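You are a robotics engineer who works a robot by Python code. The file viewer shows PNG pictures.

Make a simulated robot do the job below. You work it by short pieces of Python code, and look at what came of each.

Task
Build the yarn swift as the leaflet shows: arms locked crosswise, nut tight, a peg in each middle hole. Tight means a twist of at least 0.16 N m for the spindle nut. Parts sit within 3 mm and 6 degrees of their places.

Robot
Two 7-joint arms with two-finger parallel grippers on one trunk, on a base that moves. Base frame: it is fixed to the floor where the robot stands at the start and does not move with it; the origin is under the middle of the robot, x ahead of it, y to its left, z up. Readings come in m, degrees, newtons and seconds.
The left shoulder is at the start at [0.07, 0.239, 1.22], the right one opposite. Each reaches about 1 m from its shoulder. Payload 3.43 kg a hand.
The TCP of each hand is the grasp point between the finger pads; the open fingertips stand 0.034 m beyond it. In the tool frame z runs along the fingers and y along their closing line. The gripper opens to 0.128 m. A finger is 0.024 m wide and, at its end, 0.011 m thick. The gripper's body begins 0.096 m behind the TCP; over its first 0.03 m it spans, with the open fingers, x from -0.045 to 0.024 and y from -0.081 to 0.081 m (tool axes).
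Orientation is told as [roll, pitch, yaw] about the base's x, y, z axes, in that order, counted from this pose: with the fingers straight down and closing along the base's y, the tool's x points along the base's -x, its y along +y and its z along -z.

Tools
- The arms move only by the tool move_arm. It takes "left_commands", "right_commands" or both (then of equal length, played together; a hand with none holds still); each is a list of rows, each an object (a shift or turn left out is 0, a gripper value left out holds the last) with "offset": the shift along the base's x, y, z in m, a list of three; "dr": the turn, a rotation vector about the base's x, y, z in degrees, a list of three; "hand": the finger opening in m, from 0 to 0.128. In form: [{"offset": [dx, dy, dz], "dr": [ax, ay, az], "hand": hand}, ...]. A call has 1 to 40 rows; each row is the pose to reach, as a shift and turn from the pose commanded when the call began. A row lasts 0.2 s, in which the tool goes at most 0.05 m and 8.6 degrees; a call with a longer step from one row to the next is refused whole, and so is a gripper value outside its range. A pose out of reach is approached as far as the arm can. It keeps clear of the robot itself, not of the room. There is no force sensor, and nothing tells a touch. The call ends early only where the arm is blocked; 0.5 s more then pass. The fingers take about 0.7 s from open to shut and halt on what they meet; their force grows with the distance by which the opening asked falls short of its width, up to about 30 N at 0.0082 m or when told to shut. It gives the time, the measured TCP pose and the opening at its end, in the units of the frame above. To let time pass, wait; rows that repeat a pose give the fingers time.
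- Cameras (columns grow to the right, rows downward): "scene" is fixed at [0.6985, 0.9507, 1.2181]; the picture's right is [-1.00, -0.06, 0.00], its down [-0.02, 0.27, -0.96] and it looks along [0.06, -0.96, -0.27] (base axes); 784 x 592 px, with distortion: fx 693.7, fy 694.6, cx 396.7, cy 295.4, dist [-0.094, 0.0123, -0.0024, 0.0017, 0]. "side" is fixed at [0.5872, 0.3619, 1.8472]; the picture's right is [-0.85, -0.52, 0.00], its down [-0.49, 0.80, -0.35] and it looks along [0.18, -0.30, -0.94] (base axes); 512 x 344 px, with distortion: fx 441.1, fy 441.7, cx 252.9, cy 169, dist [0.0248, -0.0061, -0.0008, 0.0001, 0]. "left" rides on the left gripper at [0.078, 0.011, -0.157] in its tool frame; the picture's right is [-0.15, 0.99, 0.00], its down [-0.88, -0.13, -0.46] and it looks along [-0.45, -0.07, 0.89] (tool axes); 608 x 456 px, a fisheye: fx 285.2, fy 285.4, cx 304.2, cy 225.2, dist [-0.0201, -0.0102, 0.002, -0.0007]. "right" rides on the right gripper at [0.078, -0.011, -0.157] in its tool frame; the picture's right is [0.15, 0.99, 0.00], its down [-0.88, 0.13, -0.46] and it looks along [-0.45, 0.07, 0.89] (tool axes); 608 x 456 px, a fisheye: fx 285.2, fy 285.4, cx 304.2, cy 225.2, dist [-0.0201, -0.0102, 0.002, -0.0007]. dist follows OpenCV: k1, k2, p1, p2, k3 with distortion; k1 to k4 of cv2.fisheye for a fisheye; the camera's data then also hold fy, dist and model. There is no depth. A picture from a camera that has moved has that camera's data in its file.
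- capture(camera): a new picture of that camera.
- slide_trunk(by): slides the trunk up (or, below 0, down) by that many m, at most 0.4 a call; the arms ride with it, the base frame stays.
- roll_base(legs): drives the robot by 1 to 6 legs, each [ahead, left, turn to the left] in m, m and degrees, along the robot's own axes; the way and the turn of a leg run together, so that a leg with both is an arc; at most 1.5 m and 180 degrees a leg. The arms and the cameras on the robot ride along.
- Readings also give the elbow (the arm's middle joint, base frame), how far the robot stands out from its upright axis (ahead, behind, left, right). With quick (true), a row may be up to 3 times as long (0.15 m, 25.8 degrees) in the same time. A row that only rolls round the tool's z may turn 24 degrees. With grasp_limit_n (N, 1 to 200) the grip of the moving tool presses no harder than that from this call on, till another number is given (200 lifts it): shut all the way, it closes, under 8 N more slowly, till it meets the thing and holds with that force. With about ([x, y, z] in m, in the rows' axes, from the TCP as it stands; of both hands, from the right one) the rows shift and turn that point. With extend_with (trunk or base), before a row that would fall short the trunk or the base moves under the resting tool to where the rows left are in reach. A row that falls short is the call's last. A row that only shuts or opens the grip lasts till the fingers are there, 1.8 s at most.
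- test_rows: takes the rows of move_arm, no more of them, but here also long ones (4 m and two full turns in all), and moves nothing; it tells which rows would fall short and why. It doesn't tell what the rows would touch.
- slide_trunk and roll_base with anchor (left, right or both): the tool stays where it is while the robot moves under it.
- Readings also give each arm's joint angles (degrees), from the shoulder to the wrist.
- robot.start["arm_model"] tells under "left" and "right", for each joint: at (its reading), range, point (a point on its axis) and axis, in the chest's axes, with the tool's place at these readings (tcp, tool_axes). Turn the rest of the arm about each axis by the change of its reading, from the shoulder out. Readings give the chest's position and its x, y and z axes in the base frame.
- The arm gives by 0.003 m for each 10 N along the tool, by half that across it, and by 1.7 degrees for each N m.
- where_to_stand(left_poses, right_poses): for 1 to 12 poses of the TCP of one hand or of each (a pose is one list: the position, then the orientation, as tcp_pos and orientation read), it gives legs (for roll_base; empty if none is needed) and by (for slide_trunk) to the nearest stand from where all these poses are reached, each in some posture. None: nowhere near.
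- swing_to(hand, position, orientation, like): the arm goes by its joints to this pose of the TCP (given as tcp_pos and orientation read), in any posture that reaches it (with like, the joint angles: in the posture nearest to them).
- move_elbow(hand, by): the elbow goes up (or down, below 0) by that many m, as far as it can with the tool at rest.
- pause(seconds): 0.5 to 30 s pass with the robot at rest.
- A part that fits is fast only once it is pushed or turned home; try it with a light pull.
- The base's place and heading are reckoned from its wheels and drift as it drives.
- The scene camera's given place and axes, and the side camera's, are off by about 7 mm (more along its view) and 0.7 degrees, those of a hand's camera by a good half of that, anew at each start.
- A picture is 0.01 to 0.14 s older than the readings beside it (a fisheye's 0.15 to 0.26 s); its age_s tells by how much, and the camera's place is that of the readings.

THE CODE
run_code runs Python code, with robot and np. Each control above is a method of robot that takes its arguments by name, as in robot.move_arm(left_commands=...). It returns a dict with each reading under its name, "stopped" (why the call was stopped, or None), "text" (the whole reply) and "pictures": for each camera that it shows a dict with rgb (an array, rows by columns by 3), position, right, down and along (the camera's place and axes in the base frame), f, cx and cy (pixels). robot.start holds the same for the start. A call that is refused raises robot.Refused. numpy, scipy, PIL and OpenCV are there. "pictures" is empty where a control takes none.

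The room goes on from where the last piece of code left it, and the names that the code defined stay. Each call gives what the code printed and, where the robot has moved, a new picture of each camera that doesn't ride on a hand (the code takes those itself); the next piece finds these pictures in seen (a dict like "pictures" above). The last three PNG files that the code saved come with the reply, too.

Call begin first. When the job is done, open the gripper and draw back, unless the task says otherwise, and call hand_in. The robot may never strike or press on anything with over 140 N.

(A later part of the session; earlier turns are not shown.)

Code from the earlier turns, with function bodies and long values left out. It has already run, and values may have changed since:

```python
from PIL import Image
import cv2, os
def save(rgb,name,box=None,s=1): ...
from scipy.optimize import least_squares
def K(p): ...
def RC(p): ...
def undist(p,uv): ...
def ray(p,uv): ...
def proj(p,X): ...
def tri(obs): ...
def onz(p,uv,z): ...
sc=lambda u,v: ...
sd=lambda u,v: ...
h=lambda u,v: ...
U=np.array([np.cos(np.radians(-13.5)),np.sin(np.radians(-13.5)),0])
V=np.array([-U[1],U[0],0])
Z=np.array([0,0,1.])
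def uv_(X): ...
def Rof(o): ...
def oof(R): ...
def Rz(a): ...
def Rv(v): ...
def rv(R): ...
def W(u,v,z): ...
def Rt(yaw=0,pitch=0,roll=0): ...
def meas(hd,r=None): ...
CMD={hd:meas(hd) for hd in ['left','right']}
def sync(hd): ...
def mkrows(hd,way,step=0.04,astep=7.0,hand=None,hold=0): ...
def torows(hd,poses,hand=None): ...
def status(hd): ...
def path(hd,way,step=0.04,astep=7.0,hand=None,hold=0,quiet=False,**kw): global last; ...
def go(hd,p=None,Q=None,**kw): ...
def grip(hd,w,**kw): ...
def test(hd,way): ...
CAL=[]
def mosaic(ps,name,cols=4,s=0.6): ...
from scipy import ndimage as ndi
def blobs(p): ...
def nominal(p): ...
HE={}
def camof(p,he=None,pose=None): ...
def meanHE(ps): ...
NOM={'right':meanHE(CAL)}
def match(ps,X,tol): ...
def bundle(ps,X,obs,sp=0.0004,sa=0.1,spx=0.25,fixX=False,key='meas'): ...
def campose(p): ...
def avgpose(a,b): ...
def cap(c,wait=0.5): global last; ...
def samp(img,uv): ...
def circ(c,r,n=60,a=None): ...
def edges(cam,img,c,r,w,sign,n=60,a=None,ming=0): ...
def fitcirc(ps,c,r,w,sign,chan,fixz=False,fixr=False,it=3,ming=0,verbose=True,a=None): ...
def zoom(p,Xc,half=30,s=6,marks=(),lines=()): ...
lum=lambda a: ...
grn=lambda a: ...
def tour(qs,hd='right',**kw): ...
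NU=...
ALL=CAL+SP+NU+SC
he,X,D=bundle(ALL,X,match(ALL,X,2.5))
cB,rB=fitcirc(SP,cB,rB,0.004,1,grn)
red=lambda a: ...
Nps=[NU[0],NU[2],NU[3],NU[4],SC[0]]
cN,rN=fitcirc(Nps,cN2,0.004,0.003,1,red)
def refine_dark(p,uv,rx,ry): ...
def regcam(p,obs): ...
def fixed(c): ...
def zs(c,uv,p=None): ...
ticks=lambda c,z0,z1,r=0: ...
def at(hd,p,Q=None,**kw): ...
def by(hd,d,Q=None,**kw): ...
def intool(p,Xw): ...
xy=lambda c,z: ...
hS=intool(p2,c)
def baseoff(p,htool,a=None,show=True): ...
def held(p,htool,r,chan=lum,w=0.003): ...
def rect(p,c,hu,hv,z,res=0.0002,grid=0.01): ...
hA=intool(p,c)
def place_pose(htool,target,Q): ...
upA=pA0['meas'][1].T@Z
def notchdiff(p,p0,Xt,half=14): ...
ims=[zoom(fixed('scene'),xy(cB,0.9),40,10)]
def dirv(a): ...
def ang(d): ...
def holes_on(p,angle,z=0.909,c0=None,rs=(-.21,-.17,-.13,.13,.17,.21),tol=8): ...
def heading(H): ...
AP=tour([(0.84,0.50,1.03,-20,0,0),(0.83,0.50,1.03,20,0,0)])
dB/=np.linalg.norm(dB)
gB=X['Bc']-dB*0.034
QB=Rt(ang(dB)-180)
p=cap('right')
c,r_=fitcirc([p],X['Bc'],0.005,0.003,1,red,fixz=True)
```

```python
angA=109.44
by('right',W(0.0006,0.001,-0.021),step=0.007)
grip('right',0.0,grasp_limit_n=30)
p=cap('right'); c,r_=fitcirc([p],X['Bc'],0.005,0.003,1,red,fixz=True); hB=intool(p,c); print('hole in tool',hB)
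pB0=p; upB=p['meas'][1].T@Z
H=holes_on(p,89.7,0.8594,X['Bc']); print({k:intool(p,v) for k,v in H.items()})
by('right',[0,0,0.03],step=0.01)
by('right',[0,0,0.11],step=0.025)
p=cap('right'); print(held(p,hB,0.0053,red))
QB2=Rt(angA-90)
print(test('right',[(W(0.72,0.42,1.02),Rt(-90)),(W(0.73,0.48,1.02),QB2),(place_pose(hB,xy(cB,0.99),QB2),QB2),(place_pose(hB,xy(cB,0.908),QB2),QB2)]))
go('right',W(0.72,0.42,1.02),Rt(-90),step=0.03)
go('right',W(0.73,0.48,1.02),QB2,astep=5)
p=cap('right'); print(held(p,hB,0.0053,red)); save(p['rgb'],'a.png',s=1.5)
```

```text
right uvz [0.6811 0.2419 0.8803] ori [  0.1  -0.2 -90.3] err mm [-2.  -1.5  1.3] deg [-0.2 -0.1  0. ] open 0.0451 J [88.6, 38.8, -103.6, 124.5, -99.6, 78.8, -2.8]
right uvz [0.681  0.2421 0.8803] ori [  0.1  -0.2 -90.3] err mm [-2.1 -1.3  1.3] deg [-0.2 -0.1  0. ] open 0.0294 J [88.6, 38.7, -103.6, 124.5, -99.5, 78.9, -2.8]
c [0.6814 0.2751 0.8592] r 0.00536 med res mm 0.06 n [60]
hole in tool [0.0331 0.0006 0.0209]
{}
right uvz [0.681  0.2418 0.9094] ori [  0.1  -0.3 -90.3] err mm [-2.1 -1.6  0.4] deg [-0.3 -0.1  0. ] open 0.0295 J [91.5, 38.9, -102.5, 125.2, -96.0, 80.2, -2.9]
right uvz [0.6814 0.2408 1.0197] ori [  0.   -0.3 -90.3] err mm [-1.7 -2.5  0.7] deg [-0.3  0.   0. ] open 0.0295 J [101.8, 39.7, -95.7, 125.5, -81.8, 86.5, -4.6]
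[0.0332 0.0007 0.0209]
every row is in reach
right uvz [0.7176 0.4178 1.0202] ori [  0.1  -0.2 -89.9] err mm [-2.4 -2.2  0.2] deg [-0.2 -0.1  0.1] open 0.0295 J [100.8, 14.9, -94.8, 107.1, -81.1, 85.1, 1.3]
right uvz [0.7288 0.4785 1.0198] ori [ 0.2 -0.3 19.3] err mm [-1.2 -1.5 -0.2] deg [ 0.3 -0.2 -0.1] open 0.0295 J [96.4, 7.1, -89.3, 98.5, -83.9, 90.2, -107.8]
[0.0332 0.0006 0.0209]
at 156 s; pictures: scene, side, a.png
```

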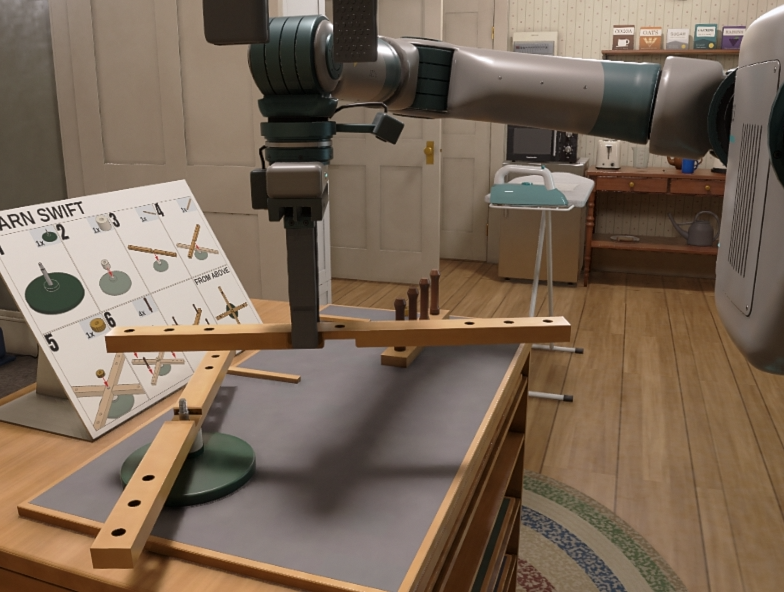

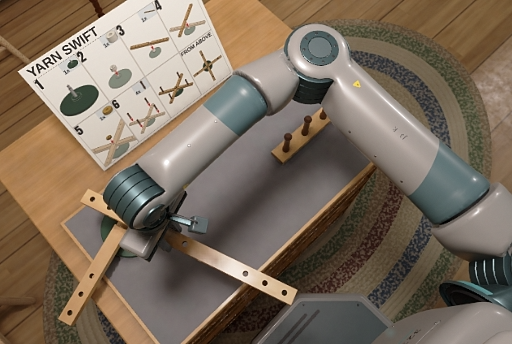

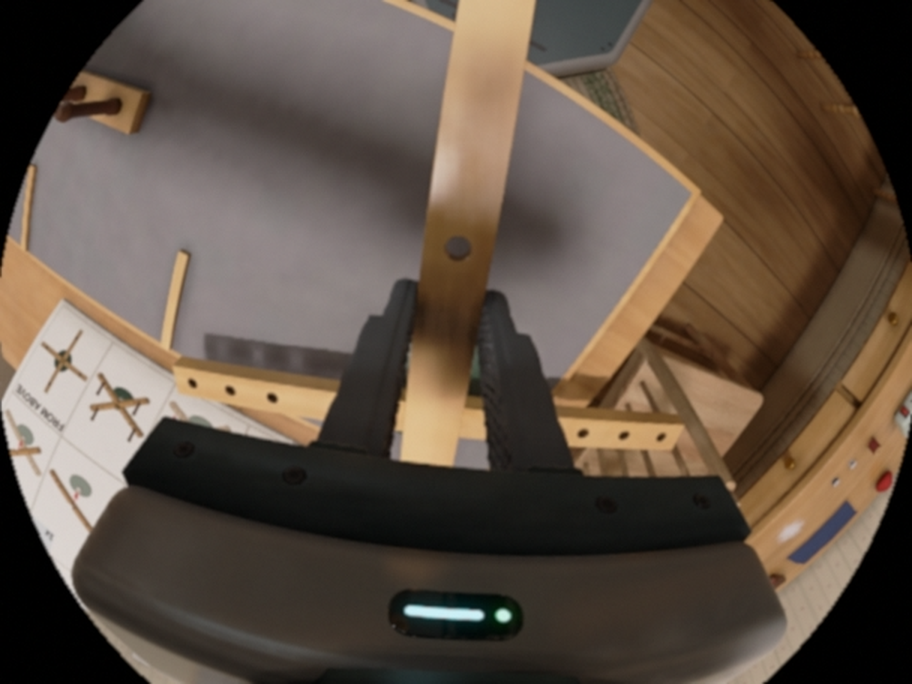

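```python
at('right',place_pose(hB,xy(cB,0.99),QB2),QB2,step=0.025)
at('right',place_pose(hB,xy(cB,0.942),QB2),QB2,step=0.01)
def bar_edges(p,c,angle,z,s_list,half=0.015,w=0.003):
    cm=camof(p) if 'meas' in p else p
    img=p['rgb'].astype(float); img=img[:,:,0]-img[:,:,2]*0.5
    d=dirv(angle); n=dirv(angle+90); out=[]
    ts=np.linspace(half-w,half+w,41)
    for s in s_list:
        e=[]
        for sg in (1,-1):
            pr=samp(img,proj(cm,xy(c,z)+d*s+sg*ts[:,None]*n)); g=-np.gradient(ndi.gaussian_filter1d(pr,2,mode='nearest'))
            wv=np.clip(g-g.max()*0.5,0,None); e.append(sg*(wv@ts)/wv.sum())
        out.append((s,(e[0]+e[1])/2,e[0]-e[1]))
    out=np.array(out); k=np.polyfit(out[:,0],out[:,1],1)
    print('bar angle',round(angle+np.degrees(k[0]),2),'lateral mm',round(k[1]*1e3,2),'width',np.median(out[:,2]).round(4),'res',(np.std(out[:,1]-np.polyval(k,out[:,0]))*1e3).round(2))
    return angle+np.degrees(k[0])
def checkB():
    p=cap('right'); c,d=baseoff(p,hB+0.009*-upB); t,Q=p['meas']; hw=t+Q@hB
    cA,aA=heading(holes_on(p,angA)); print('A centre - B hole',uv_(cA-hw)[:2]*1e3)
    aB=bar_edges(p,hw,angA-90,hw[2],np.arange(-0.09,0.0,0.005))
    print('cross angle',aA-aB,'tilt',uv_(Q@upB)[:2]*57.3)
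    return p,d,aA-aB
p,d,cr=checkB()
s1=fixed('scene')
mosaic([zoom(s1,xy(cB,0.925),40,10,marks=[ticks(cB,0.87,0.96)]),zoom(p,xy(cB,0.92),100,4)],'a.png',2,1)
```

```text
right uvz [0.8823 0.5326 1.012 ] ori [ 0.2 -0.1 19.4] err mm [-1.5 -1.2  1.1] deg [ 0.2 -0.  -0. ] open 0.0295 J [94.5, -7.5, -90.2, 54.5, -85.8, 91.6, -137.3]
right uvz [0.8829 0.5326 0.963 ] ori [ 0.2 -0.1 19.4] err mm [-1.  -1.2  0.1] deg [ 0.2 -0.  -0. ] open 0.0295 J [90.9, -7.3, -92.1, 55.1, -87.9, 88.3, -137.0]
c [0.8501 0.5221 0.8511] r 0.07018 med res mm 0.14 n [21]
spindle - part (mm) [-0.73  0.35] part z 0.9325 tilt [-0.0975  0.1818]
centre [0.8502 0.5229 0.909 ] angle 109.45 scale 1.0012 [-0.21, -0.17, -0.13, 0.13, 0.17, 0.21]
A centre - B hole [-0.6737  1.1395]
bar angle 19.19 lateral mm -0.15 width 0.0303 res 0.06
cross angle 90.26369239832884 tilt [ 0.2312 -0.0425]
at 159 s; pictures: scene, side, a.png
```

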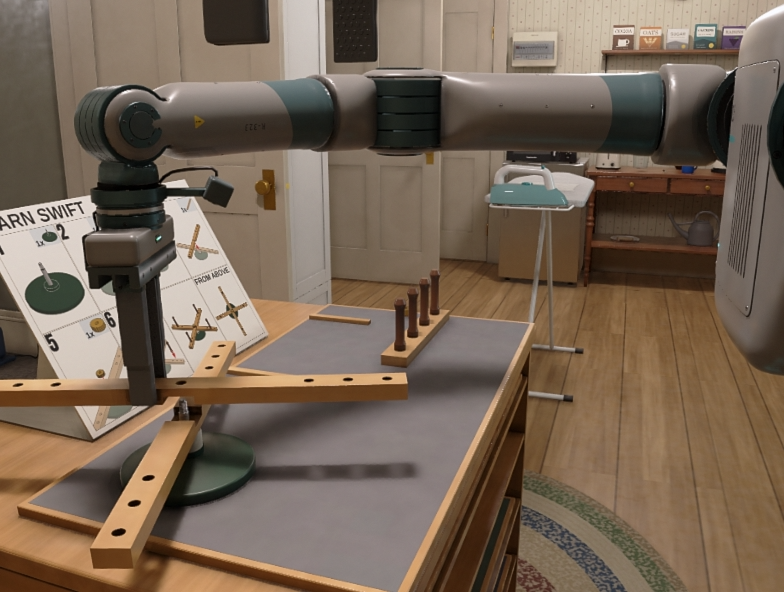

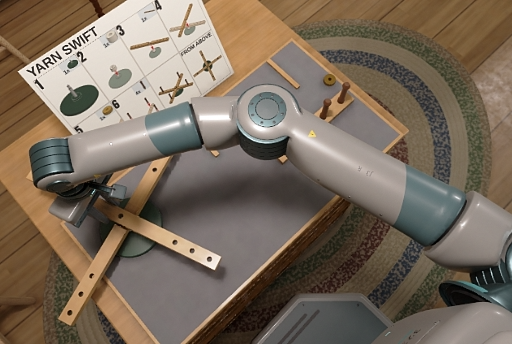

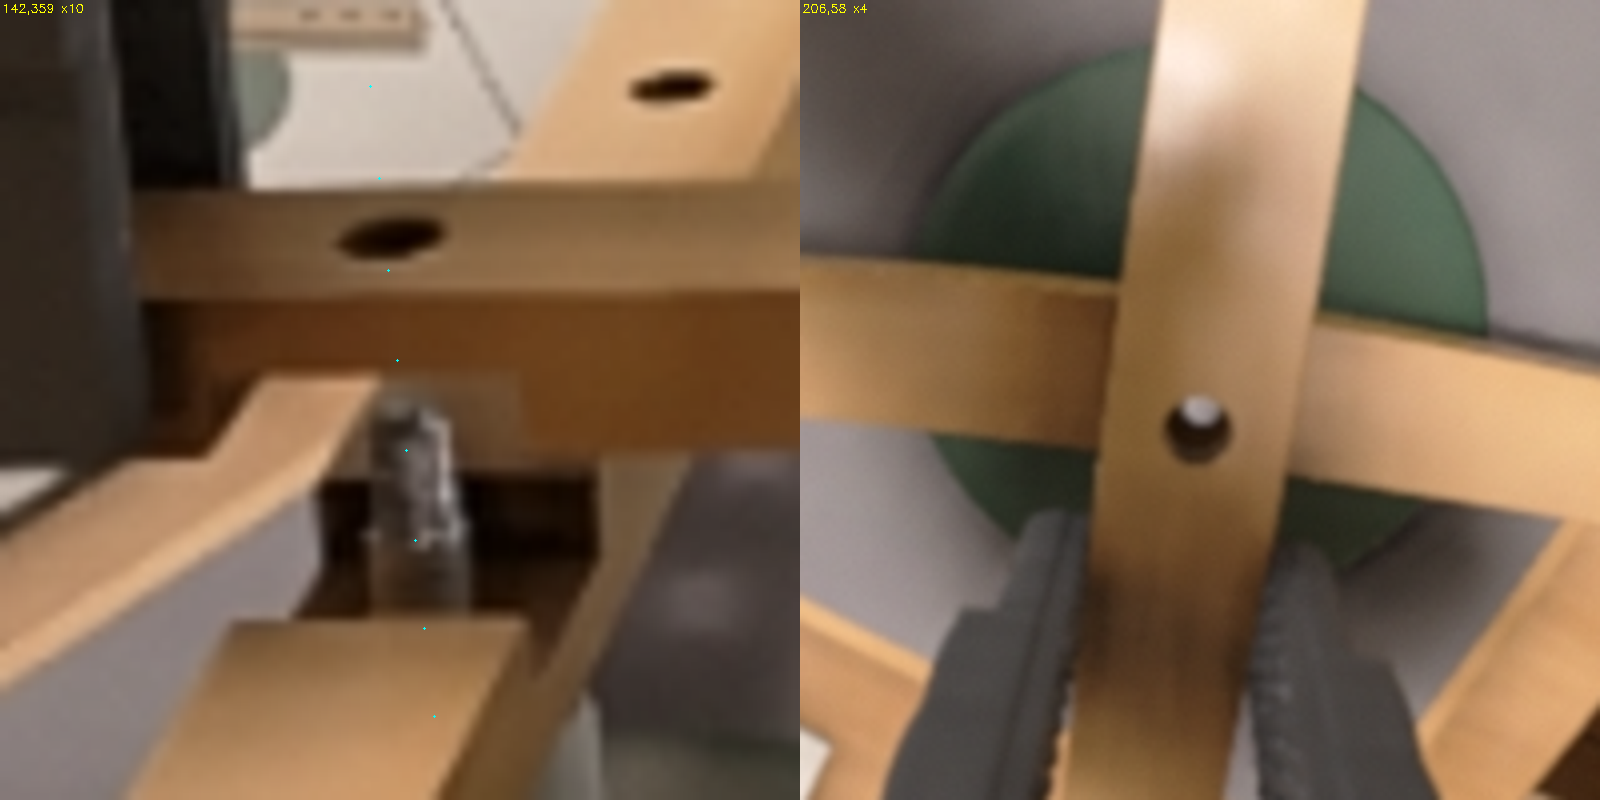

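```python
def turn_about(hd,htool,deg,shift=(0,0,0),**kw):
    t,Q=CMD[hd]; c=t+Q@htool; Q2=Rz(deg)@Q
    return go(hd,c-Q2@htool+np.array(shift),Q2,**kw)
turn_about('right',hB,0.2,W(-0.0004,0.0005,0))
ims=[]
for dz in [-0.006,-0.008,-0.006]:
    by('right',[0,0,dz],step=0.003)
    p,d,cr=checkB()
    ims.append(zoom(p,p['meas'][0]+p['meas'][1]@hB,30,8,marks=[circ(p['meas'][0]+p['meas'][1]@hB,0.0055,12)]))
ims.append(zoom(fixed('scene'),xy(cB,0.915),30,8))
mosaic(ims,'a.png',4,1)
```

```text
right uvz [0.8824 0.532  0.9634] ori [ 0.2  0.  19.4] err mm [-1.1 -2.4  0.5] deg [ 0.2  0.1 -0.2] open 0.0295 J [90.9, -7.4, -92.1, 55.0, -87.9, 88.4, -137.0]
right uvz [0.8814 0.5334 0.9578] ori [ 0.2 -0.1 19.4] err mm [-2.  -1.   0.9] deg [ 0.2 -0.  -0.2] open 0.0295 J [90.5, -7.5, -92.4, 54.8, -88.1, 88.0, -137.1]
c [0.8499 0.5219 0.8511] r 0.07018 med res mm 0.07 n [21]
spindle - part (mm) [-0.36  0.21] part z 0.9266 tilt [-0.1282  0.1662]
centre [0.8497 0.5222 0.909 ] angle 109.47 scale 1.0019 [-0.21, -0.17, -0.13, 0.13, 0.17, 0.21]
A centre - B hole [-0.6663  0.5082]
bar angle 19.24 lateral mm -0.12 width 0.0303 res 0.07
cross angle 90.23232856527277 tilt [ 0.2618 -0.0268]
right uvz [0.882  0.534  0.9483] ori [ 0.2  0.  19.4] err mm [-1.4 -0.5 -0.6] deg [ 0.2  0.1 -0.2] open 0.0295 J [89.8, -7.5, -92.7, 55.0, -88.5, 87.4, -137.0]
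c [0.8496 0.5225 0.8511] r 0.07018 med res mm 0.14 n [21]
spindle - part (mm) [ 0.25 -0.43] part z 0.9179 tilt [-0.0933  0.1818]
centre [0.8495 0.5231 0.909 ] angle 109.53 scale 0.9999 [-0.21, -0.17, -0.13, 0.13, 0.17, 0.21]
A centre - B hole [0.0508 0.2383]
bar angle 19.28 lateral mm -0.13 width 0.0303 res 0.07
cross angle 90.252348548697 tilt [ 0.2268 -0.0423]
right uvz [0.882  0.5318 0.9428] ori [ 0.2  0.  19.4] err mm [-1.4 -2.6 -0.1] deg [ 0.2  0.1 -0.2] open 0.0295 J [89.4, -7.4, -92.9, 54.9, -88.8, 87.0, -137.1]
c [0.8504 0.5221 0.8511] r 0.07018 med res mm 0.07 n [19]
spindle - part (mm) [-0.23  0.48] part z 0.9127 tilt [-0.1448  0.2159]
centre [0.8503 0.5227 0.909 ] angle 109.43 scale 1.0022 [-0.21, -0.17, -0.13, 0.13, 0.17, 0.21]
A centre - B hole [-0.4258  1.0535]
bar angle 19.28 lateral mm -0.08 width 0.0303 res 0.05
cross angle 90.15383411689282 tilt [ 0.2784 -0.0765]
at 164 s; pictures: scene, side, a.png
```

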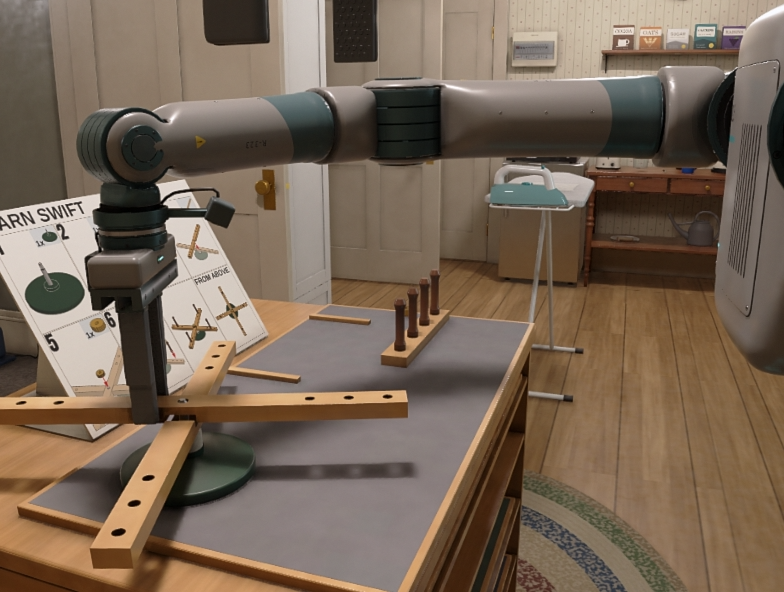

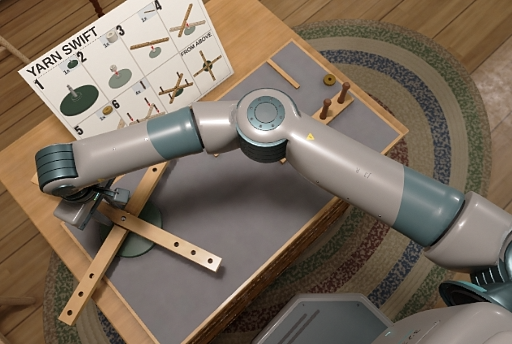

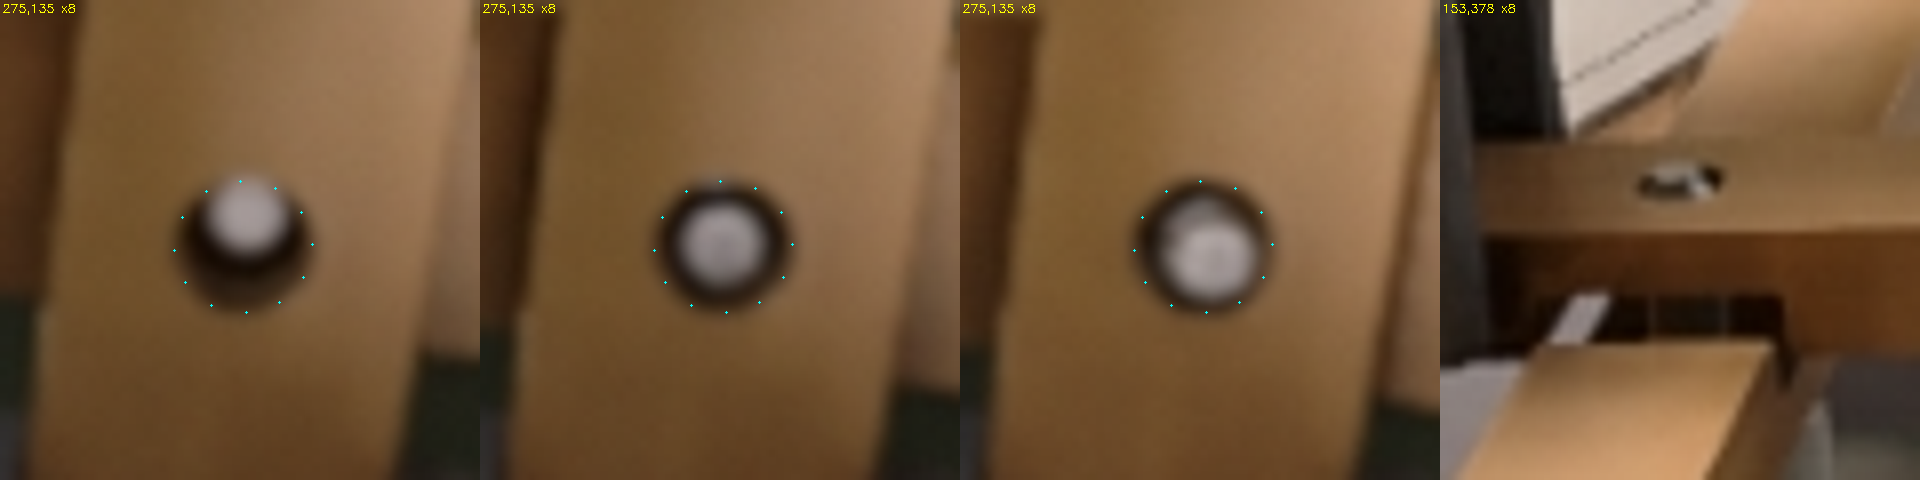

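```python
turn_about('right',hB,0.1,W(-0.0002,0.0004,0))
ims=[]
for dz in [-0.006,-0.0055]:
    by('right',[0,0,dz],step=0.002)
    p,d,cr=checkB()
    ims.append(zoom(p,p['meas'][0]+p['meas'][1]@hB,30,8,marks=[circ(p['meas'][0]+p['meas'][1]@hB,0.0055,12)]))
    ims.append(zoom(fixed('scene'),xy(cB,0.91),30,8))
    if abs(p['meas'][0][2]-CMD['right'][0][2])>0.002: break
mosaic(ims,'a.png',4,1)
```

```text
right uvz [0.8817 0.5322 0.9429] ori [ 0.1  0.1 19.8] err mm [-1.5 -2.7 -0. ] deg [0.1 0.1 0.1] open 0.0295 J [89.4, -7.5, -92.9, 54.9, -88.8, 87.0, -137.5]
right uvz [0.8806 0.5336 0.9383] ori [ 0.3  0.  20. ] err mm [-2.7 -1.3  1.4] deg [0.3 0.1 0.3] open 0.0295 J [89.0, -7.6, -93.2, 54.8, -89.0, 86.6, -137.5]
c [0.8497 0.5225 0.8511] r 0.07018 med res mm 0.12 n [22]
spindle - part (mm) [ 0.25 -0.1 ] part z 0.9068 tilt [-0.049   0.1937]
centre [0.8494 0.5228 0.909 ] angle 109.49 scale 1.0041 [-0.21, -0.17, -0.13, 0.13, 0.17, 0.21]
A centre - B hole [-0.0288  0.2052]
bar angle 19.83 lateral mm -0.08 width 0.0303 res 0.05
cross angle 89.6594762592306 tilt [ 0.1814 -0.053 ]
right uvz [0.8809 0.534  0.9323] ori [ 0.3  0.  20. ] err mm [-2.4 -0.9  0.9] deg [0.3 0.1 0.3] open 0.0295 J [88.6, -7.6, -93.4, 54.8, -89.3, 86.2, -137.5]
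c [0.85   0.523  0.8511] r 0.07018 med res mm 0.06 n [20]
spindle - part (mm) [ 0.27 -0.28] part z 0.9021 tilt [-0.1272  0.1898]
centre [0.8499 0.5233 0.909 ] angle 109.55 scale 1.0047 [-0.21, -0.17, -0.13, 0.13, 0.17, 0.21]
A centre - B hole [0.0465 0.018 ]
bar angle 19.83 lateral mm -0.09 width 0.0303 res 0.05
cross angle 89.71519322614179 tilt [ 0.2595 -0.0491]
at 167 s; pictures: scene, side, a.png
```

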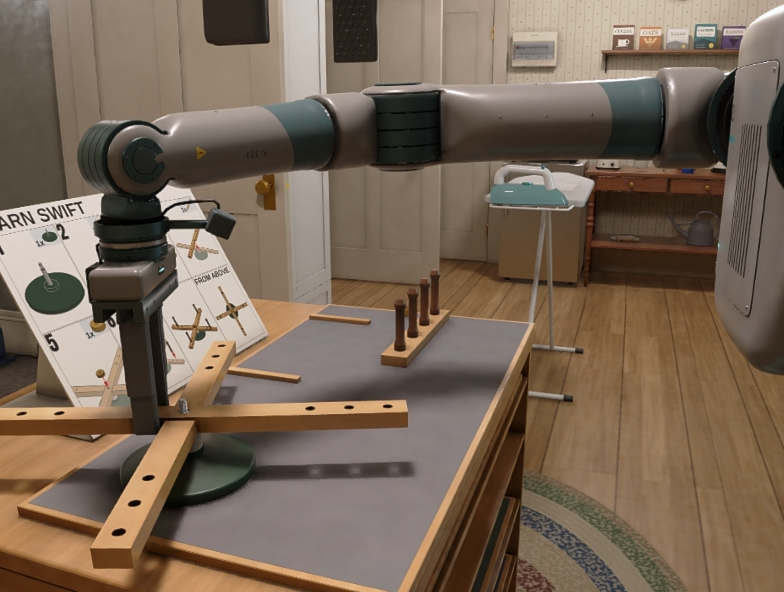

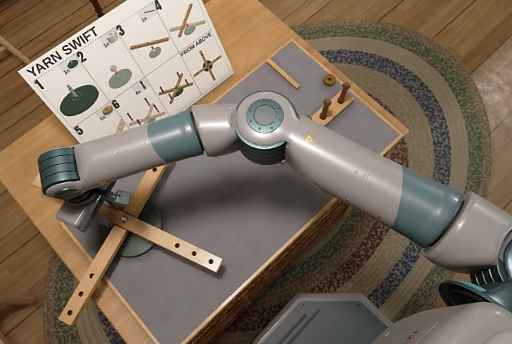

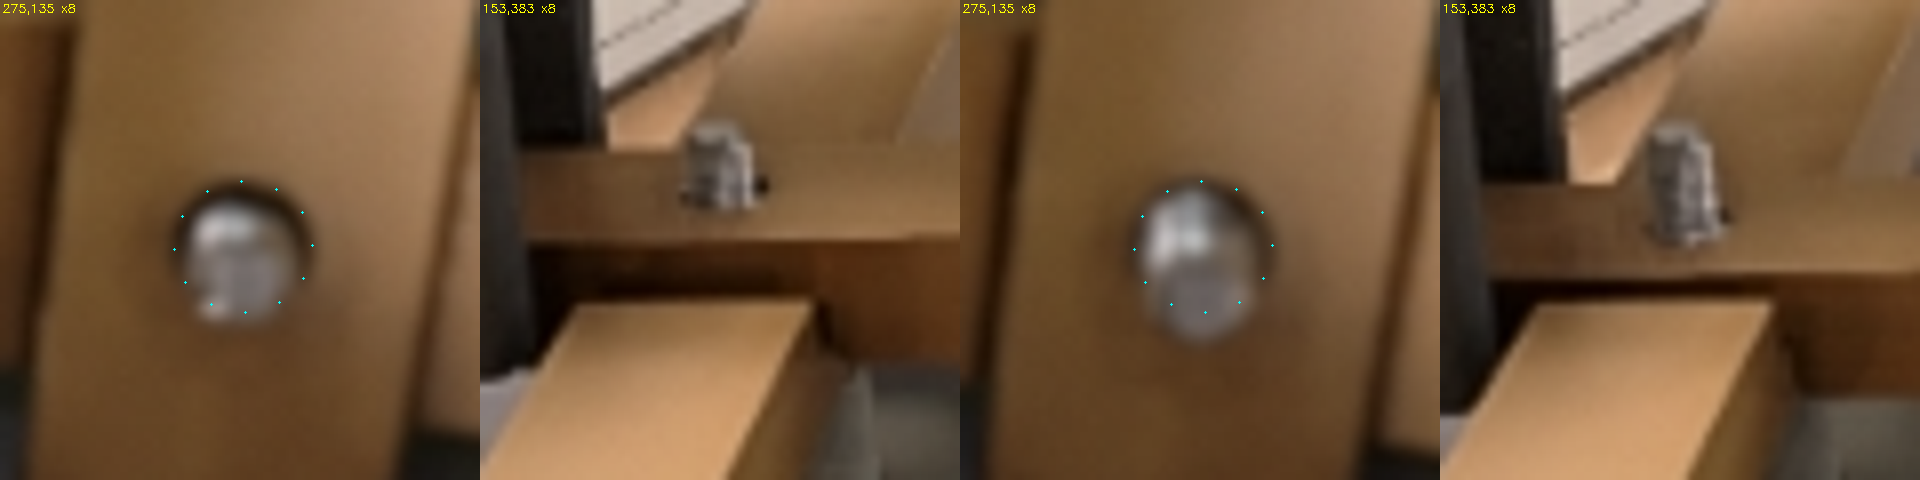

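```python
by('right',[0,0,-0.0035],step=0.0015)
p,d,cr=checkB()
ims=[zoom(fixed('scene'),xy(cB,0.905),40,10)]
grip('right',0.05)
by('right',[0,0,0.07],step=0.015)
ims.append(zoom(fixed('scene'),xy(cB,0.905),40,10))
mosaic(ims,'a.png',2,1)
p=cap('right'); save(p['rgb'],'b.png',s=1.5)
```

```text
right uvz [0.8808 0.5343 0.9292] ori [ 0.2  0.1 20. ] err mm [-2.4 -0.6  1.3] deg [0.2 0.2 0.3] open 0.0295 J [88.4, -7.7, -93.5, 54.5, -89.4, 86.1, -137.6]
c [0.8498 0.5229 0.8511] r 0.07018 med res mm 0.13 n [20]
spindle - part (mm) [ 0.06 -0.15] part z 0.8998 tilt [-0.1837  0.0961]
centre [0.8499 0.5233 0.909 ] angle 109.64 scale 1.006 [-0.21, -0.17, -0.13, 0.13, 0.17, 0.21]
A centre - B hole [0.0628 0.2488]
bar angle 19.88 lateral mm -0.07 width 0.0304 res 0.06
cross angle 89.76478713264243 tilt [0.3159 0.0447]
right uvz [0.8813 0.5348 0.9291] ori [ 0.2  0.2 19.9] err mm [-1.9 -0.1  1.2] deg [0.1 0.3 0.2] open 0.0495 J [88.3, -7.9, -93.6, 54.2, -89.4, 86.1, -137.8]
right uvz [0.8814 0.5341 0.9972] ori [ 0.2  0.1 19.9] err mm [-1.9 -0.8 -0.7] deg [0.2 0.2 0.2] open 0.0495 J [93.6, -7.8, -90.8, 54.3, -86.4, 90.8, -137.8]
at 171 s; pictures: scene, side, a.png, b.png
```

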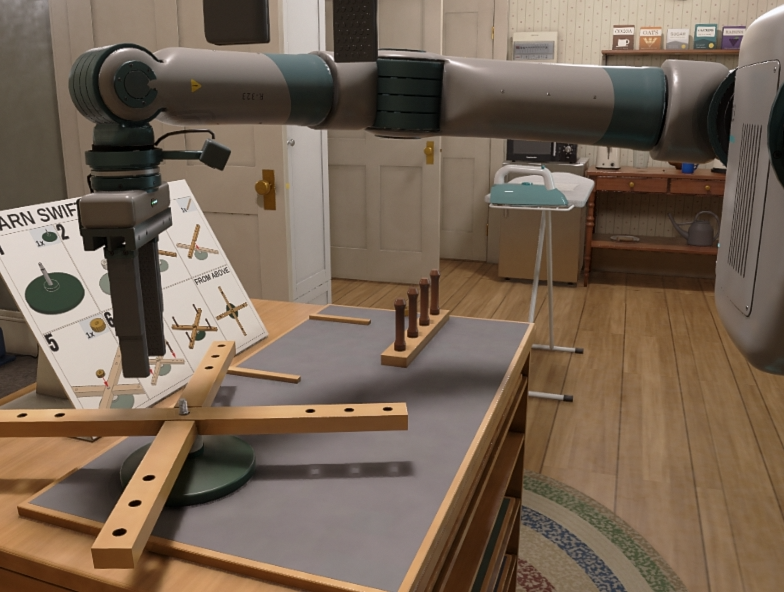

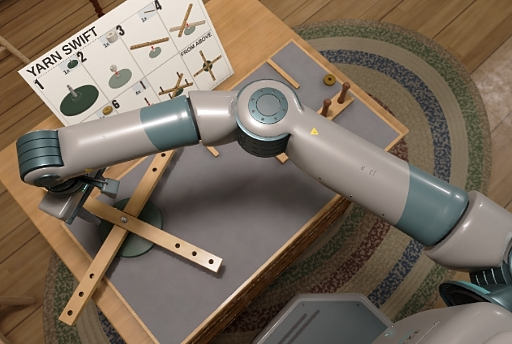

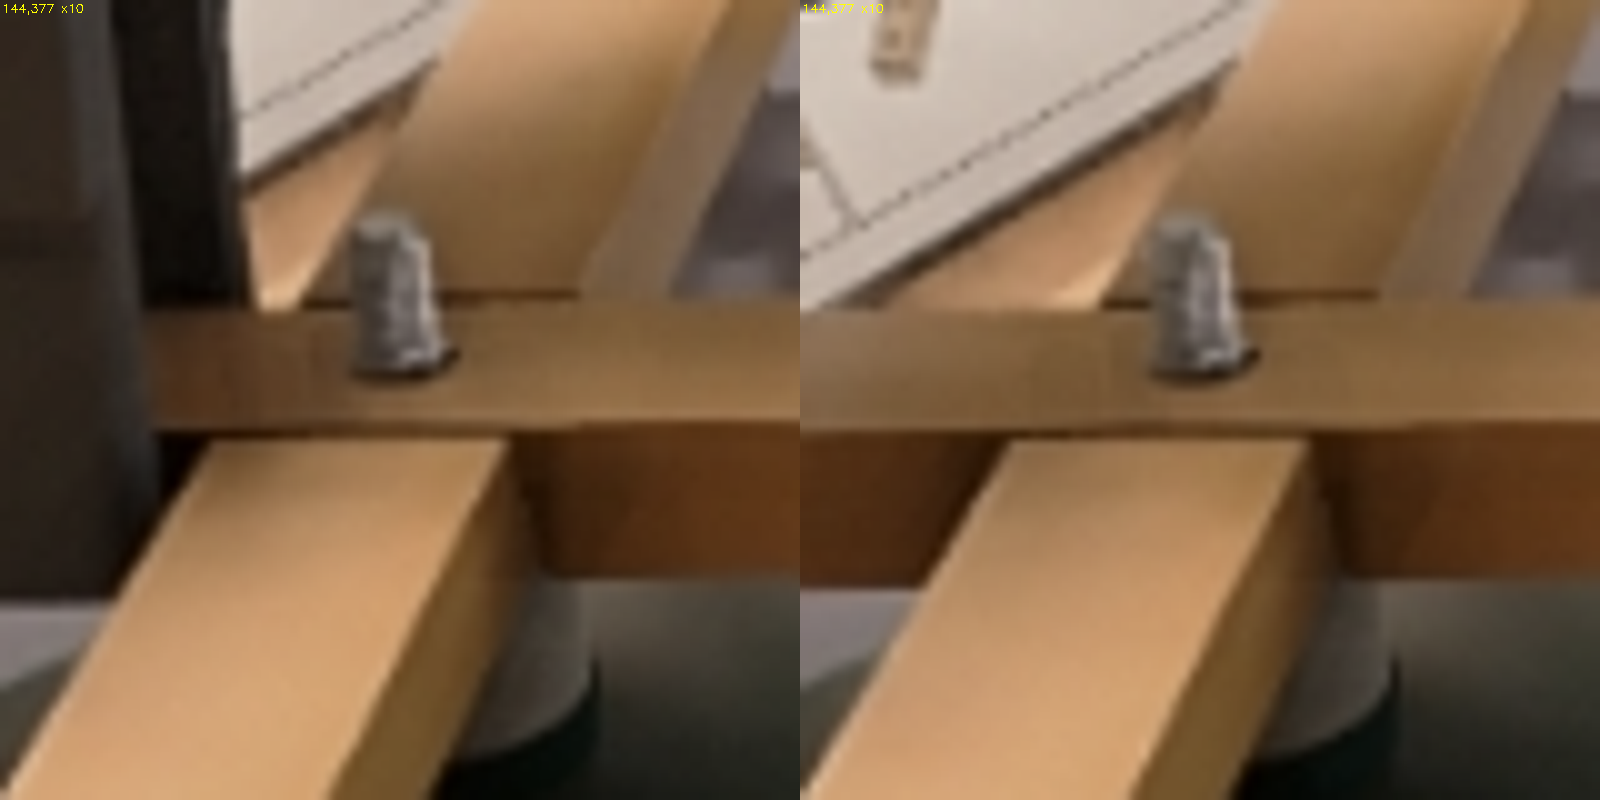

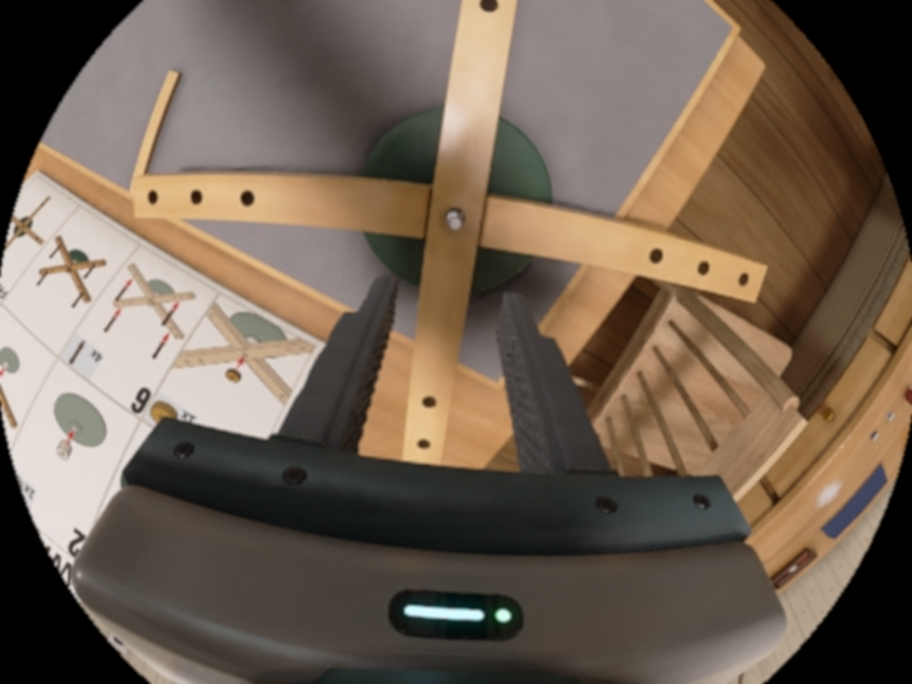

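```python
CR=tour([(0.85,0.5225,1.04,20,0,0),(0.85,0.5225,0.975,20,0,0),(0.85,0.5225,0.975,-25,0,0),(0.85,0.5225,0.975,-70,0,0),(0.85,0.5225,0.975,-160,0,0),(0.85,0.5225,1.04,-115,0,0)])
XC={}
for i,a in enumerate([19.7,109.6,199.7,289.6]):
    for r_ in (0.13,0.17,0.21): XC[f'{i}_{int(r_*100)}']=xy(cB,0.909)+dirv(a)*r_
for p in CR: p['blobs']=blobs(p)
he2,XC,D=bundle(CR,XC,match(CR,XC,5))
for n in XC: print(n,uv_(XC[n]))
tip=xy(cB,0.9245)
mosaic([zoom(p,tip,20,10,marks=[circ(tip,0.0032,12),circ(xy(cB,0.9095),0.0055,16)]) for p in CR],'a.png',3,1)
Image.fromarray(rect(NU[2],cN,0.07,0.07,0.857)).save('b.png')
```

```text
right uvz [0.8492 0.522  1.0399] ori [ 0.1  0.  19.9] err mm [-0.8 -0.5 -0.1] deg [ 0.1  0.  -0.1] open 0.0495 J [96.9, -3.3, -88.8, 65.8, -84.2, 93.3, -130.6]
right uvz [0.8484 0.5201 0.9743] ori [-0.1  0.2 19.9] err mm [-1.6 -2.4 -0.7] deg [-0.2  0.2 -0.1] open 0.0495 J [92.4, -3.0, -92.8, 67.0, -86.6, 88.1, -130.0]
right uvz [0.848  0.52   0.9743] ori [  0.1   0.2 -24.7] err mm [-2.  -2.5 -0.7] deg [0.2 0.1 0.3] open 0.0495 J [92.8, -2.8, -93.3, 67.3, -86.1, 87.6, -85.1]
right uvz [0.8479 0.5205 0.9741] ori [  0.3  -0.1 -70.1] err mm [-2.1 -2.  -0.9] deg [ 0.  -0.3 -0.1] open 0.0495 J [93.3, -3.0, -94.2, 67.4, -85.7, 86.9, -39.5]
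right uvz [0.8477 0.5202 0.9746] ori [   0.2   -0.5 -160. ] err mm [-2.3 -2.3 -0.4] deg [-0.4  0.4  0. ] open 0.0495 J [94.4, -3.5, -96.2, 66.6, -83.5, 86.1, 49.7]
right uvz [0.8469 0.5216 1.039 ] ori [   0.1   -0.3 -114.8] err mm [-3.1 -0.9 -1. ] deg [-0.3  0.   0.2] open 0.0495 J [98.3, -3.4, -91.8, 65.8, -81.7, 91.5, 4.0]
n 49 rms px 0.1429084404816735 max 0.7681210965330934 
he [ 3.0899  3.5093  0.2111 -0.1937 -0.0637 -0.0761] 
sd [0.6898 0.7889 3.9555 0.0709 0.0898 0.4952]
0_13 [0.9731 0.5666 0.9082]
0_17 [1.0111 0.5805 0.9078]
0_21 [1.0477 0.5945 0.9089]
1_13 [0.8063 0.6444 0.9089]
1_17 [0.7926 0.6818 0.909 ]
1_21 [0.779  0.7194 0.909 ]
2_13 [0.7283 0.4768 0.9089]
2_17 [0.6908 0.4629 0.9089]
2_21 [0.6537 0.4492 0.9092]
3_13 [0.8951 0.3992 0.9085]
3_17 [0.9088 0.3615 0.9085]
3_21 [0.9224 0.3238 0.9085]
at 184 s; pictures: scene, side, a.png, b.png
```

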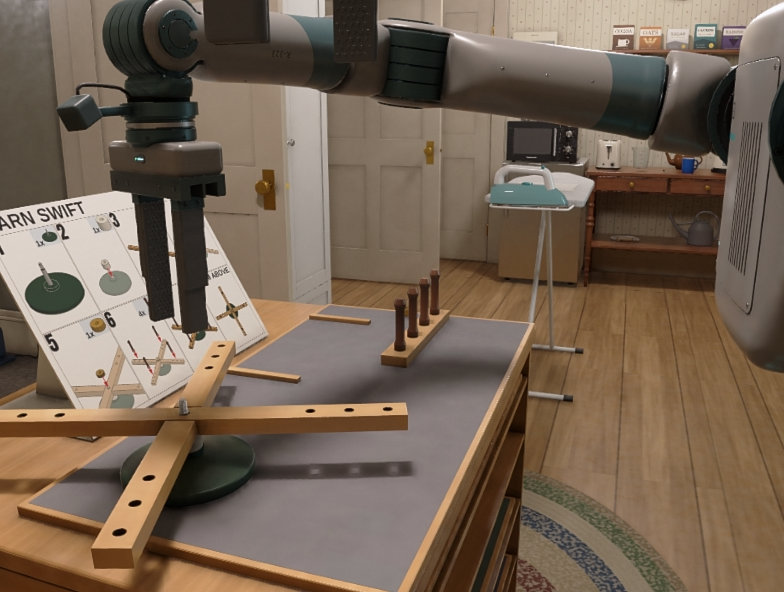

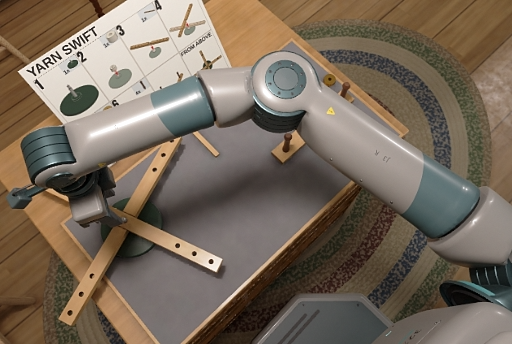

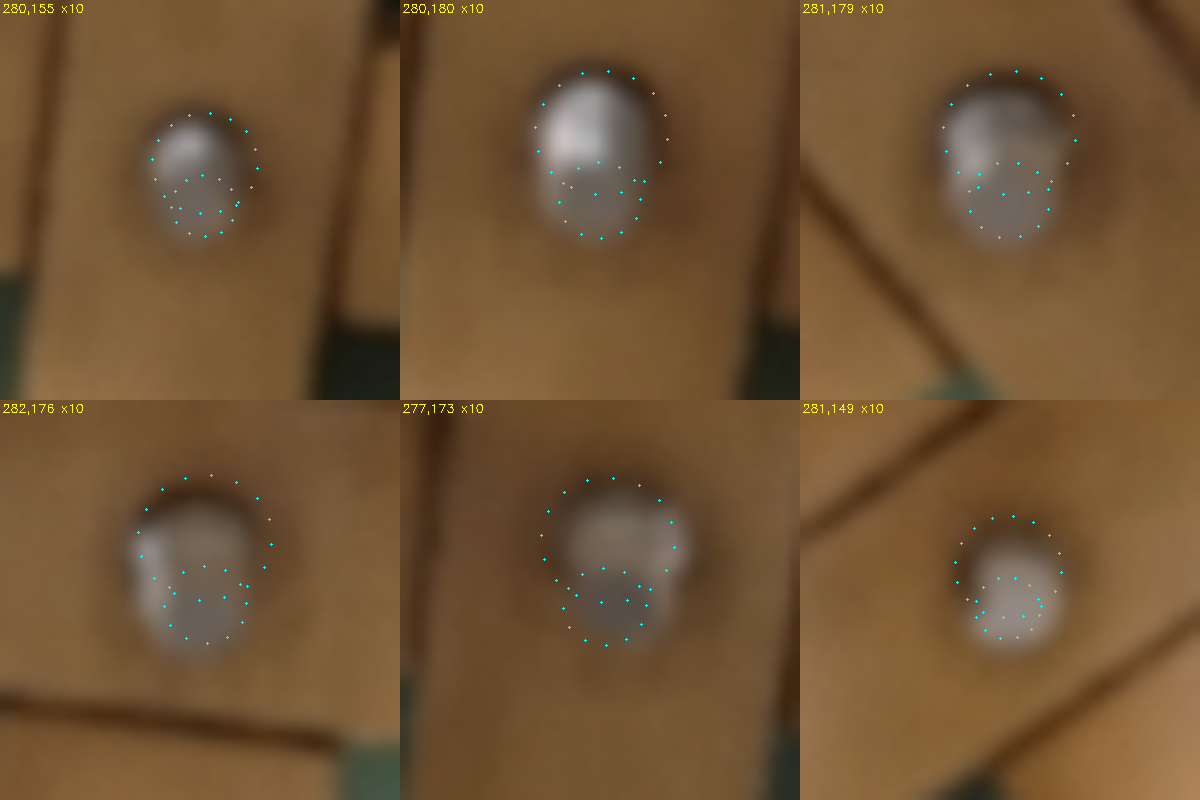

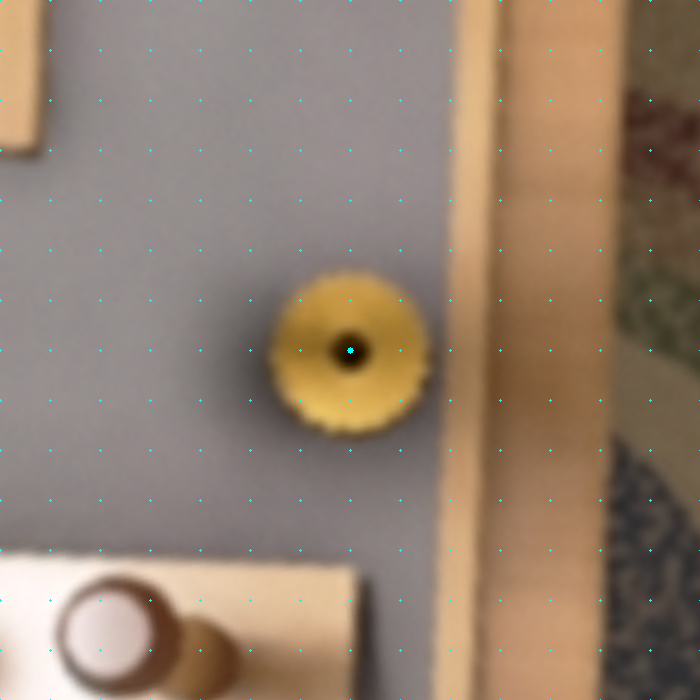

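```python
def bundle2(ps,X,obs,cons,sp=0.0004,sa=0.06,spx=0.2):
    ns=[n for n in X if any(o[1]==n for o in obs)]; by_=[[o for o in obs if o[0]==i] for i in range(len(ps))]
    def unpack(x):
        he=(NOM['right'][0]+x[:3]*1e-3,Rv(x[3:6])@NOM['right'][1])
        return he,{n:X[n]+x[6+3*i:9+3*i]*1e-3 for i,n in enumerate(ns)},x[6+3*len(ns):].reshape(-1,6)
    def f(x):
        he,XX,D=unpack(x); res=[]
        for p,d,ob in zip(ps,D,by_):
            if not ob: continue
            t,Q=p.get('meas0',p['meas']); c=camof(p,he,(t+d[:3]*1e-3,Rv(d[3:])@Q))
            res.append((proj(c,np.array([XX[o[1]] for o in ob]))-np.array([o[2] for o in ob])).ravel()/spx)
        c0=camof(ps[0],he,(np.zeros(3),np.eye(3)))
        res.append(np.array([onz(c0,uv,z)[1]/0.0001 for uv,z in cons]))
        return np.r_[np.concatenate(res),(D[:,:3]*1e-3/sp).ravel(),(D[:,3:]/sa).ravel(),x[:6]/[4,4,4,.5,.5,.5],x[6:6+3*len(ns)]/100]
    s=least_squares(f,np.zeros(6+3*len(ns)+6*len(ps)),loss='soft_l1',f_scale=2)
    print(s.x[:6],np.sqrt(np.diag(np.linalg.inv(s.jac.T@s.jac)))[:6]); return unpack(s.x)
c0=camof(CAL[0],None,(np.zeros(3),np.eye(3)))
cons=[(proj(c0,hh),hh[2]) for hh in (hS,hA,hB)]
o1=match(ALL,X,1.0); o2=[(i+len(ALL),n,q) for i,n,q in match(CR,XC,3)]
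he,XX,D=bundle2(ALL+CR,{**X,**XC},o1+o2,cons); HE['right']=he
XC={n:XX[n] for n in XC}
for p,d in zip(ALL+CR,D):
    p.setdefault('meas0',p['meas']); p['meas']=(p['meas0'][0]+d[:3]*1e-3,Rv(d[3:])@p['meas0'][1])
print(uv_(np.mean(list(XC.values()),axis=0)),uv_(XX['Bc']))
cN,rN=fitcirc(Nps,cN,0.004,0.003,1,red)
cB,_=fitcirc(CR,cB,rB,0.004,1,grn,fixz=True,fixr=True,ming=12)
go('right',W(0.80,0.25,1.04),Rt(-90))
at('right',xy(cN,1.02),Rt(-92),hand=0.044)
at('right',xy(cN,0.90),step=0.02)
p=cap('right'); c,_=fitcirc([p],cN,rN,0.003,1,red,fixz=True); print('nut in tool',intool(p,c))
save(p['rgb'],'a.png',s=1.5)
```

```text
[ 3.1381  3.4508  0.3509 -0.2417 -0.0732  0.259 ] [0.2341 0.1305 0.8366 0.0297 0.0377 0.0322]
[0.8507 0.5216 0.9086] [0.6808 0.2754 0.8587]
c [ 0.7859 -0.0904  0.8554] r 0.0037 med res mm 0.16 n [60, 60, 60, 60, 60]
c [0.8509 0.5215 0.8511] r 0.07018 med res mm 0.25 n [30, 32, 37, 36, 34, 34]
right uvz [0.7958 0.2476 1.04  ] ori [  0.1  -0.3 -90. ] err mm [-4.2 -2.4  0. ] deg [-0.3 -0.1  0. ] open 0.0495 J [98.3, 34.2, -90.7, 103.1, -82.8, 92.4, -21.0]
right uvz [ 0.7867 -0.0907  1.0201] ori [  0.1  -0.4 -91.9] err mm [-1.  -1.1  0.1] deg [-0.4 -0.1  0.1] open 0.0436 J [96.0, 66.5, -90.9, 95.1, -87.6, 94.2, -59.5]
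right uvz [ 0.7865 -0.0913  0.8999] ori [  0.2  -0.4 -91.9] err mm [-1.3 -1.8 -0.1] deg [-0.4 -0.2  0.1] open 0.0436 J [88.0, 66.2, -97.2, 94.7, -92.0, 80.9, -59.4]
c [ 0.7859 -0.0906  0.8554] r 0.0041 med res mm 0.06 n [60]
nut in tool [ 0.0011 -0.0004  0.0449]
at 192 s; pictures: scene, side, a.png
```

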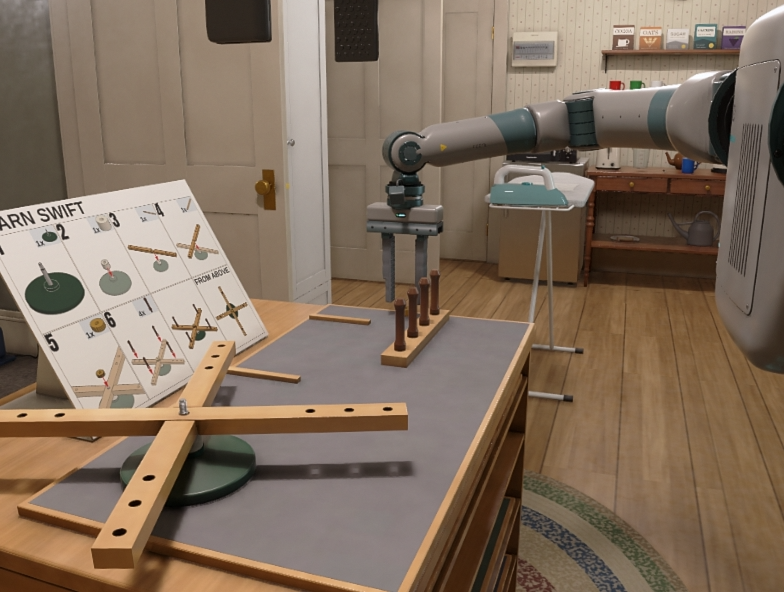

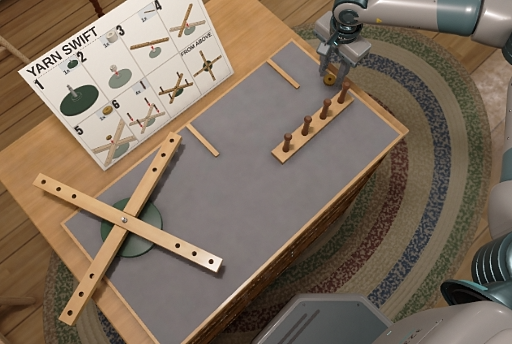

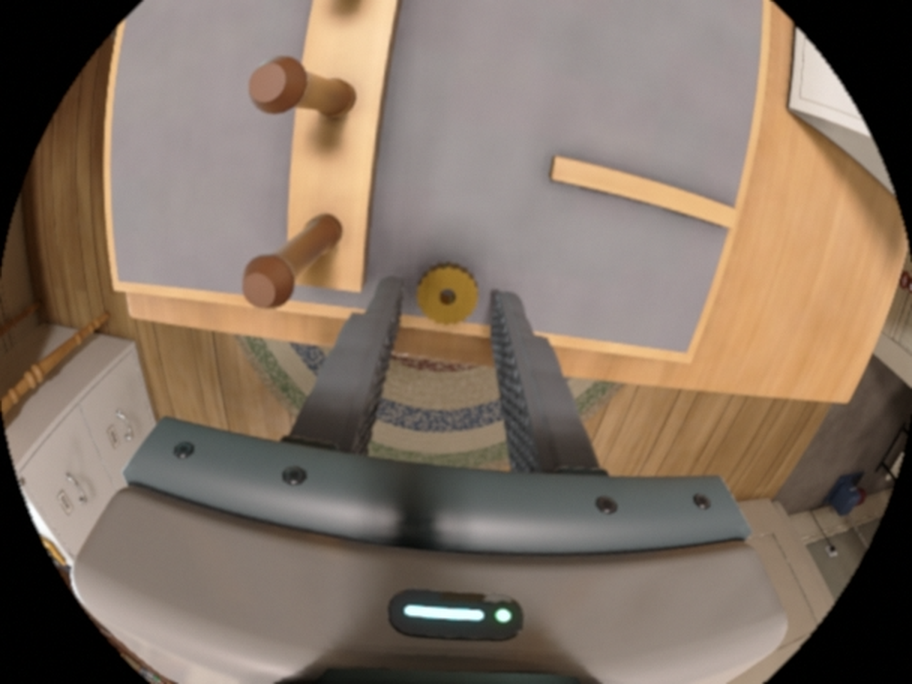

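```python
def level(hd,p=None,up=None,gain=1.0):
    t,Q=(p['meas'] if p else meas(hd)); n=Q@(up if up is not None else np.array([0,0,-1.]))
    return Rv(np.degrees(np.cross(n,Z))*gain)@CMD[hd][1]
by('right',W(-0.0004,0.0008,-0.0212),level('right',p),step=0.007)
for i in range(3):
    p=cap('right'); c,_=fitcirc([p],cN,rN,0.003,1,red,fixz=True); hN=intool(p,c); print('nut in tool',hN)
    if np.hypot(*hN[:2])<0.0004: break
    by('right',p['meas'][1]@(hN*[1,1,0])*0.8)
grip('right',0.0,grasp_limit_n=15)
p=cap('right'); c,_=fitcirc([p],cN,rN,0.003,1,red,fixz=True); hN=intool(p,c); print('nut in tool',hN)
upN=p['meas'][1].T@Z; print(upN*57.3)
by('right',[0,0,0.03],step=0.01)
by('right',[0,0,0.11],step=0.03)
p=cap('right'); print(held(p,hN,0.004,red))
Image.fromarray(zoom(p,p['meas'][0]+p['meas'][1]@hN,40,10)).save('a.png')
```

```text
right uvz [ 0.7855 -0.0901  0.8789] ori [ -0.2   0.3 -91.9] err mm [-1.8 -1.4  0.1] deg [0.1 0.  0.1] open 0.0436 J [85.8, 65.8, -97.5, 93.8, -92.3, 78.7, -59.7]
c [ 0.7859 -0.0911  0.8554] r 0.00406 med res mm 0.04 n [60]
nut in tool [-0.0011  0.0007  0.024 ]
right uvz [ 0.785  -0.0919  0.8788] ori [ -0.1   0.3 -91.9] err mm [-2.8 -2.2  0. ] deg [ 0.1 -0.1  0.1] open 0.0436 J [85.8, 65.8, -97.5, 93.7, -92.3, 78.6, -59.9]
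c [ 0.7857 -0.0905  0.8554] r 0.00406 med res mm 0.06 n [60]
nut in tool [0.001  0.0004 0.0228]
right uvz [ 0.7862 -0.09    0.8796] ori [ -0.1   0.3 -91.9] err mm [-2.  -1.2  0.8] deg [ 0.1 -0.1  0.1] open 0.0436 J [85.8, 65.7, -97.5, 93.6, -92.3, 78.6, -59.9]
c [ 0.7862 -0.0898  0.8554] r 0.00406 med res mm 0.04 n [60]
nut in tool [ 0.     -0.0002  0.023 ]
right uvz [ 0.786  -0.09    0.8794] ori [ -0.2   0.4 -91.9] err mm [-2.2 -1.1  0.6] deg [0.2 0.  0.1] open 0.0306 J [85.7, 65.7, -97.5, 93.5, -92.2, 78.7, -60.0]
c [ 0.7862 -0.0901  0.8554] r 0.00402 med res mm 0.11 n [60]
nut in tool [-0.0003  0.      0.0229]
[  0.3477  -0.2663 -57.2983]
right uvz [ 0.7862 -0.0906  0.9091] ori [ -0.2   0.4 -91.9] err mm [-2.1 -1.7  0.3] deg [0.2 0.  0.1] open 0.0306 J [88.1, 66.3, -96.0, 94.4, -91.1, 82.2, -59.9]
right uvz [ 0.7862 -0.091   1.0193] ori [ -0.3   0.4 -91.9] err mm [-2.1 -2.1  0.5] deg [0.2 0.1 0.1] open 0.0306 J [94.7, 66.5, -89.7, 94.6, -87.4, 94.4, -59.8]
[-0.0002  0.      0.023 ]
at 200 s; pictures: scene, side, a.png
```

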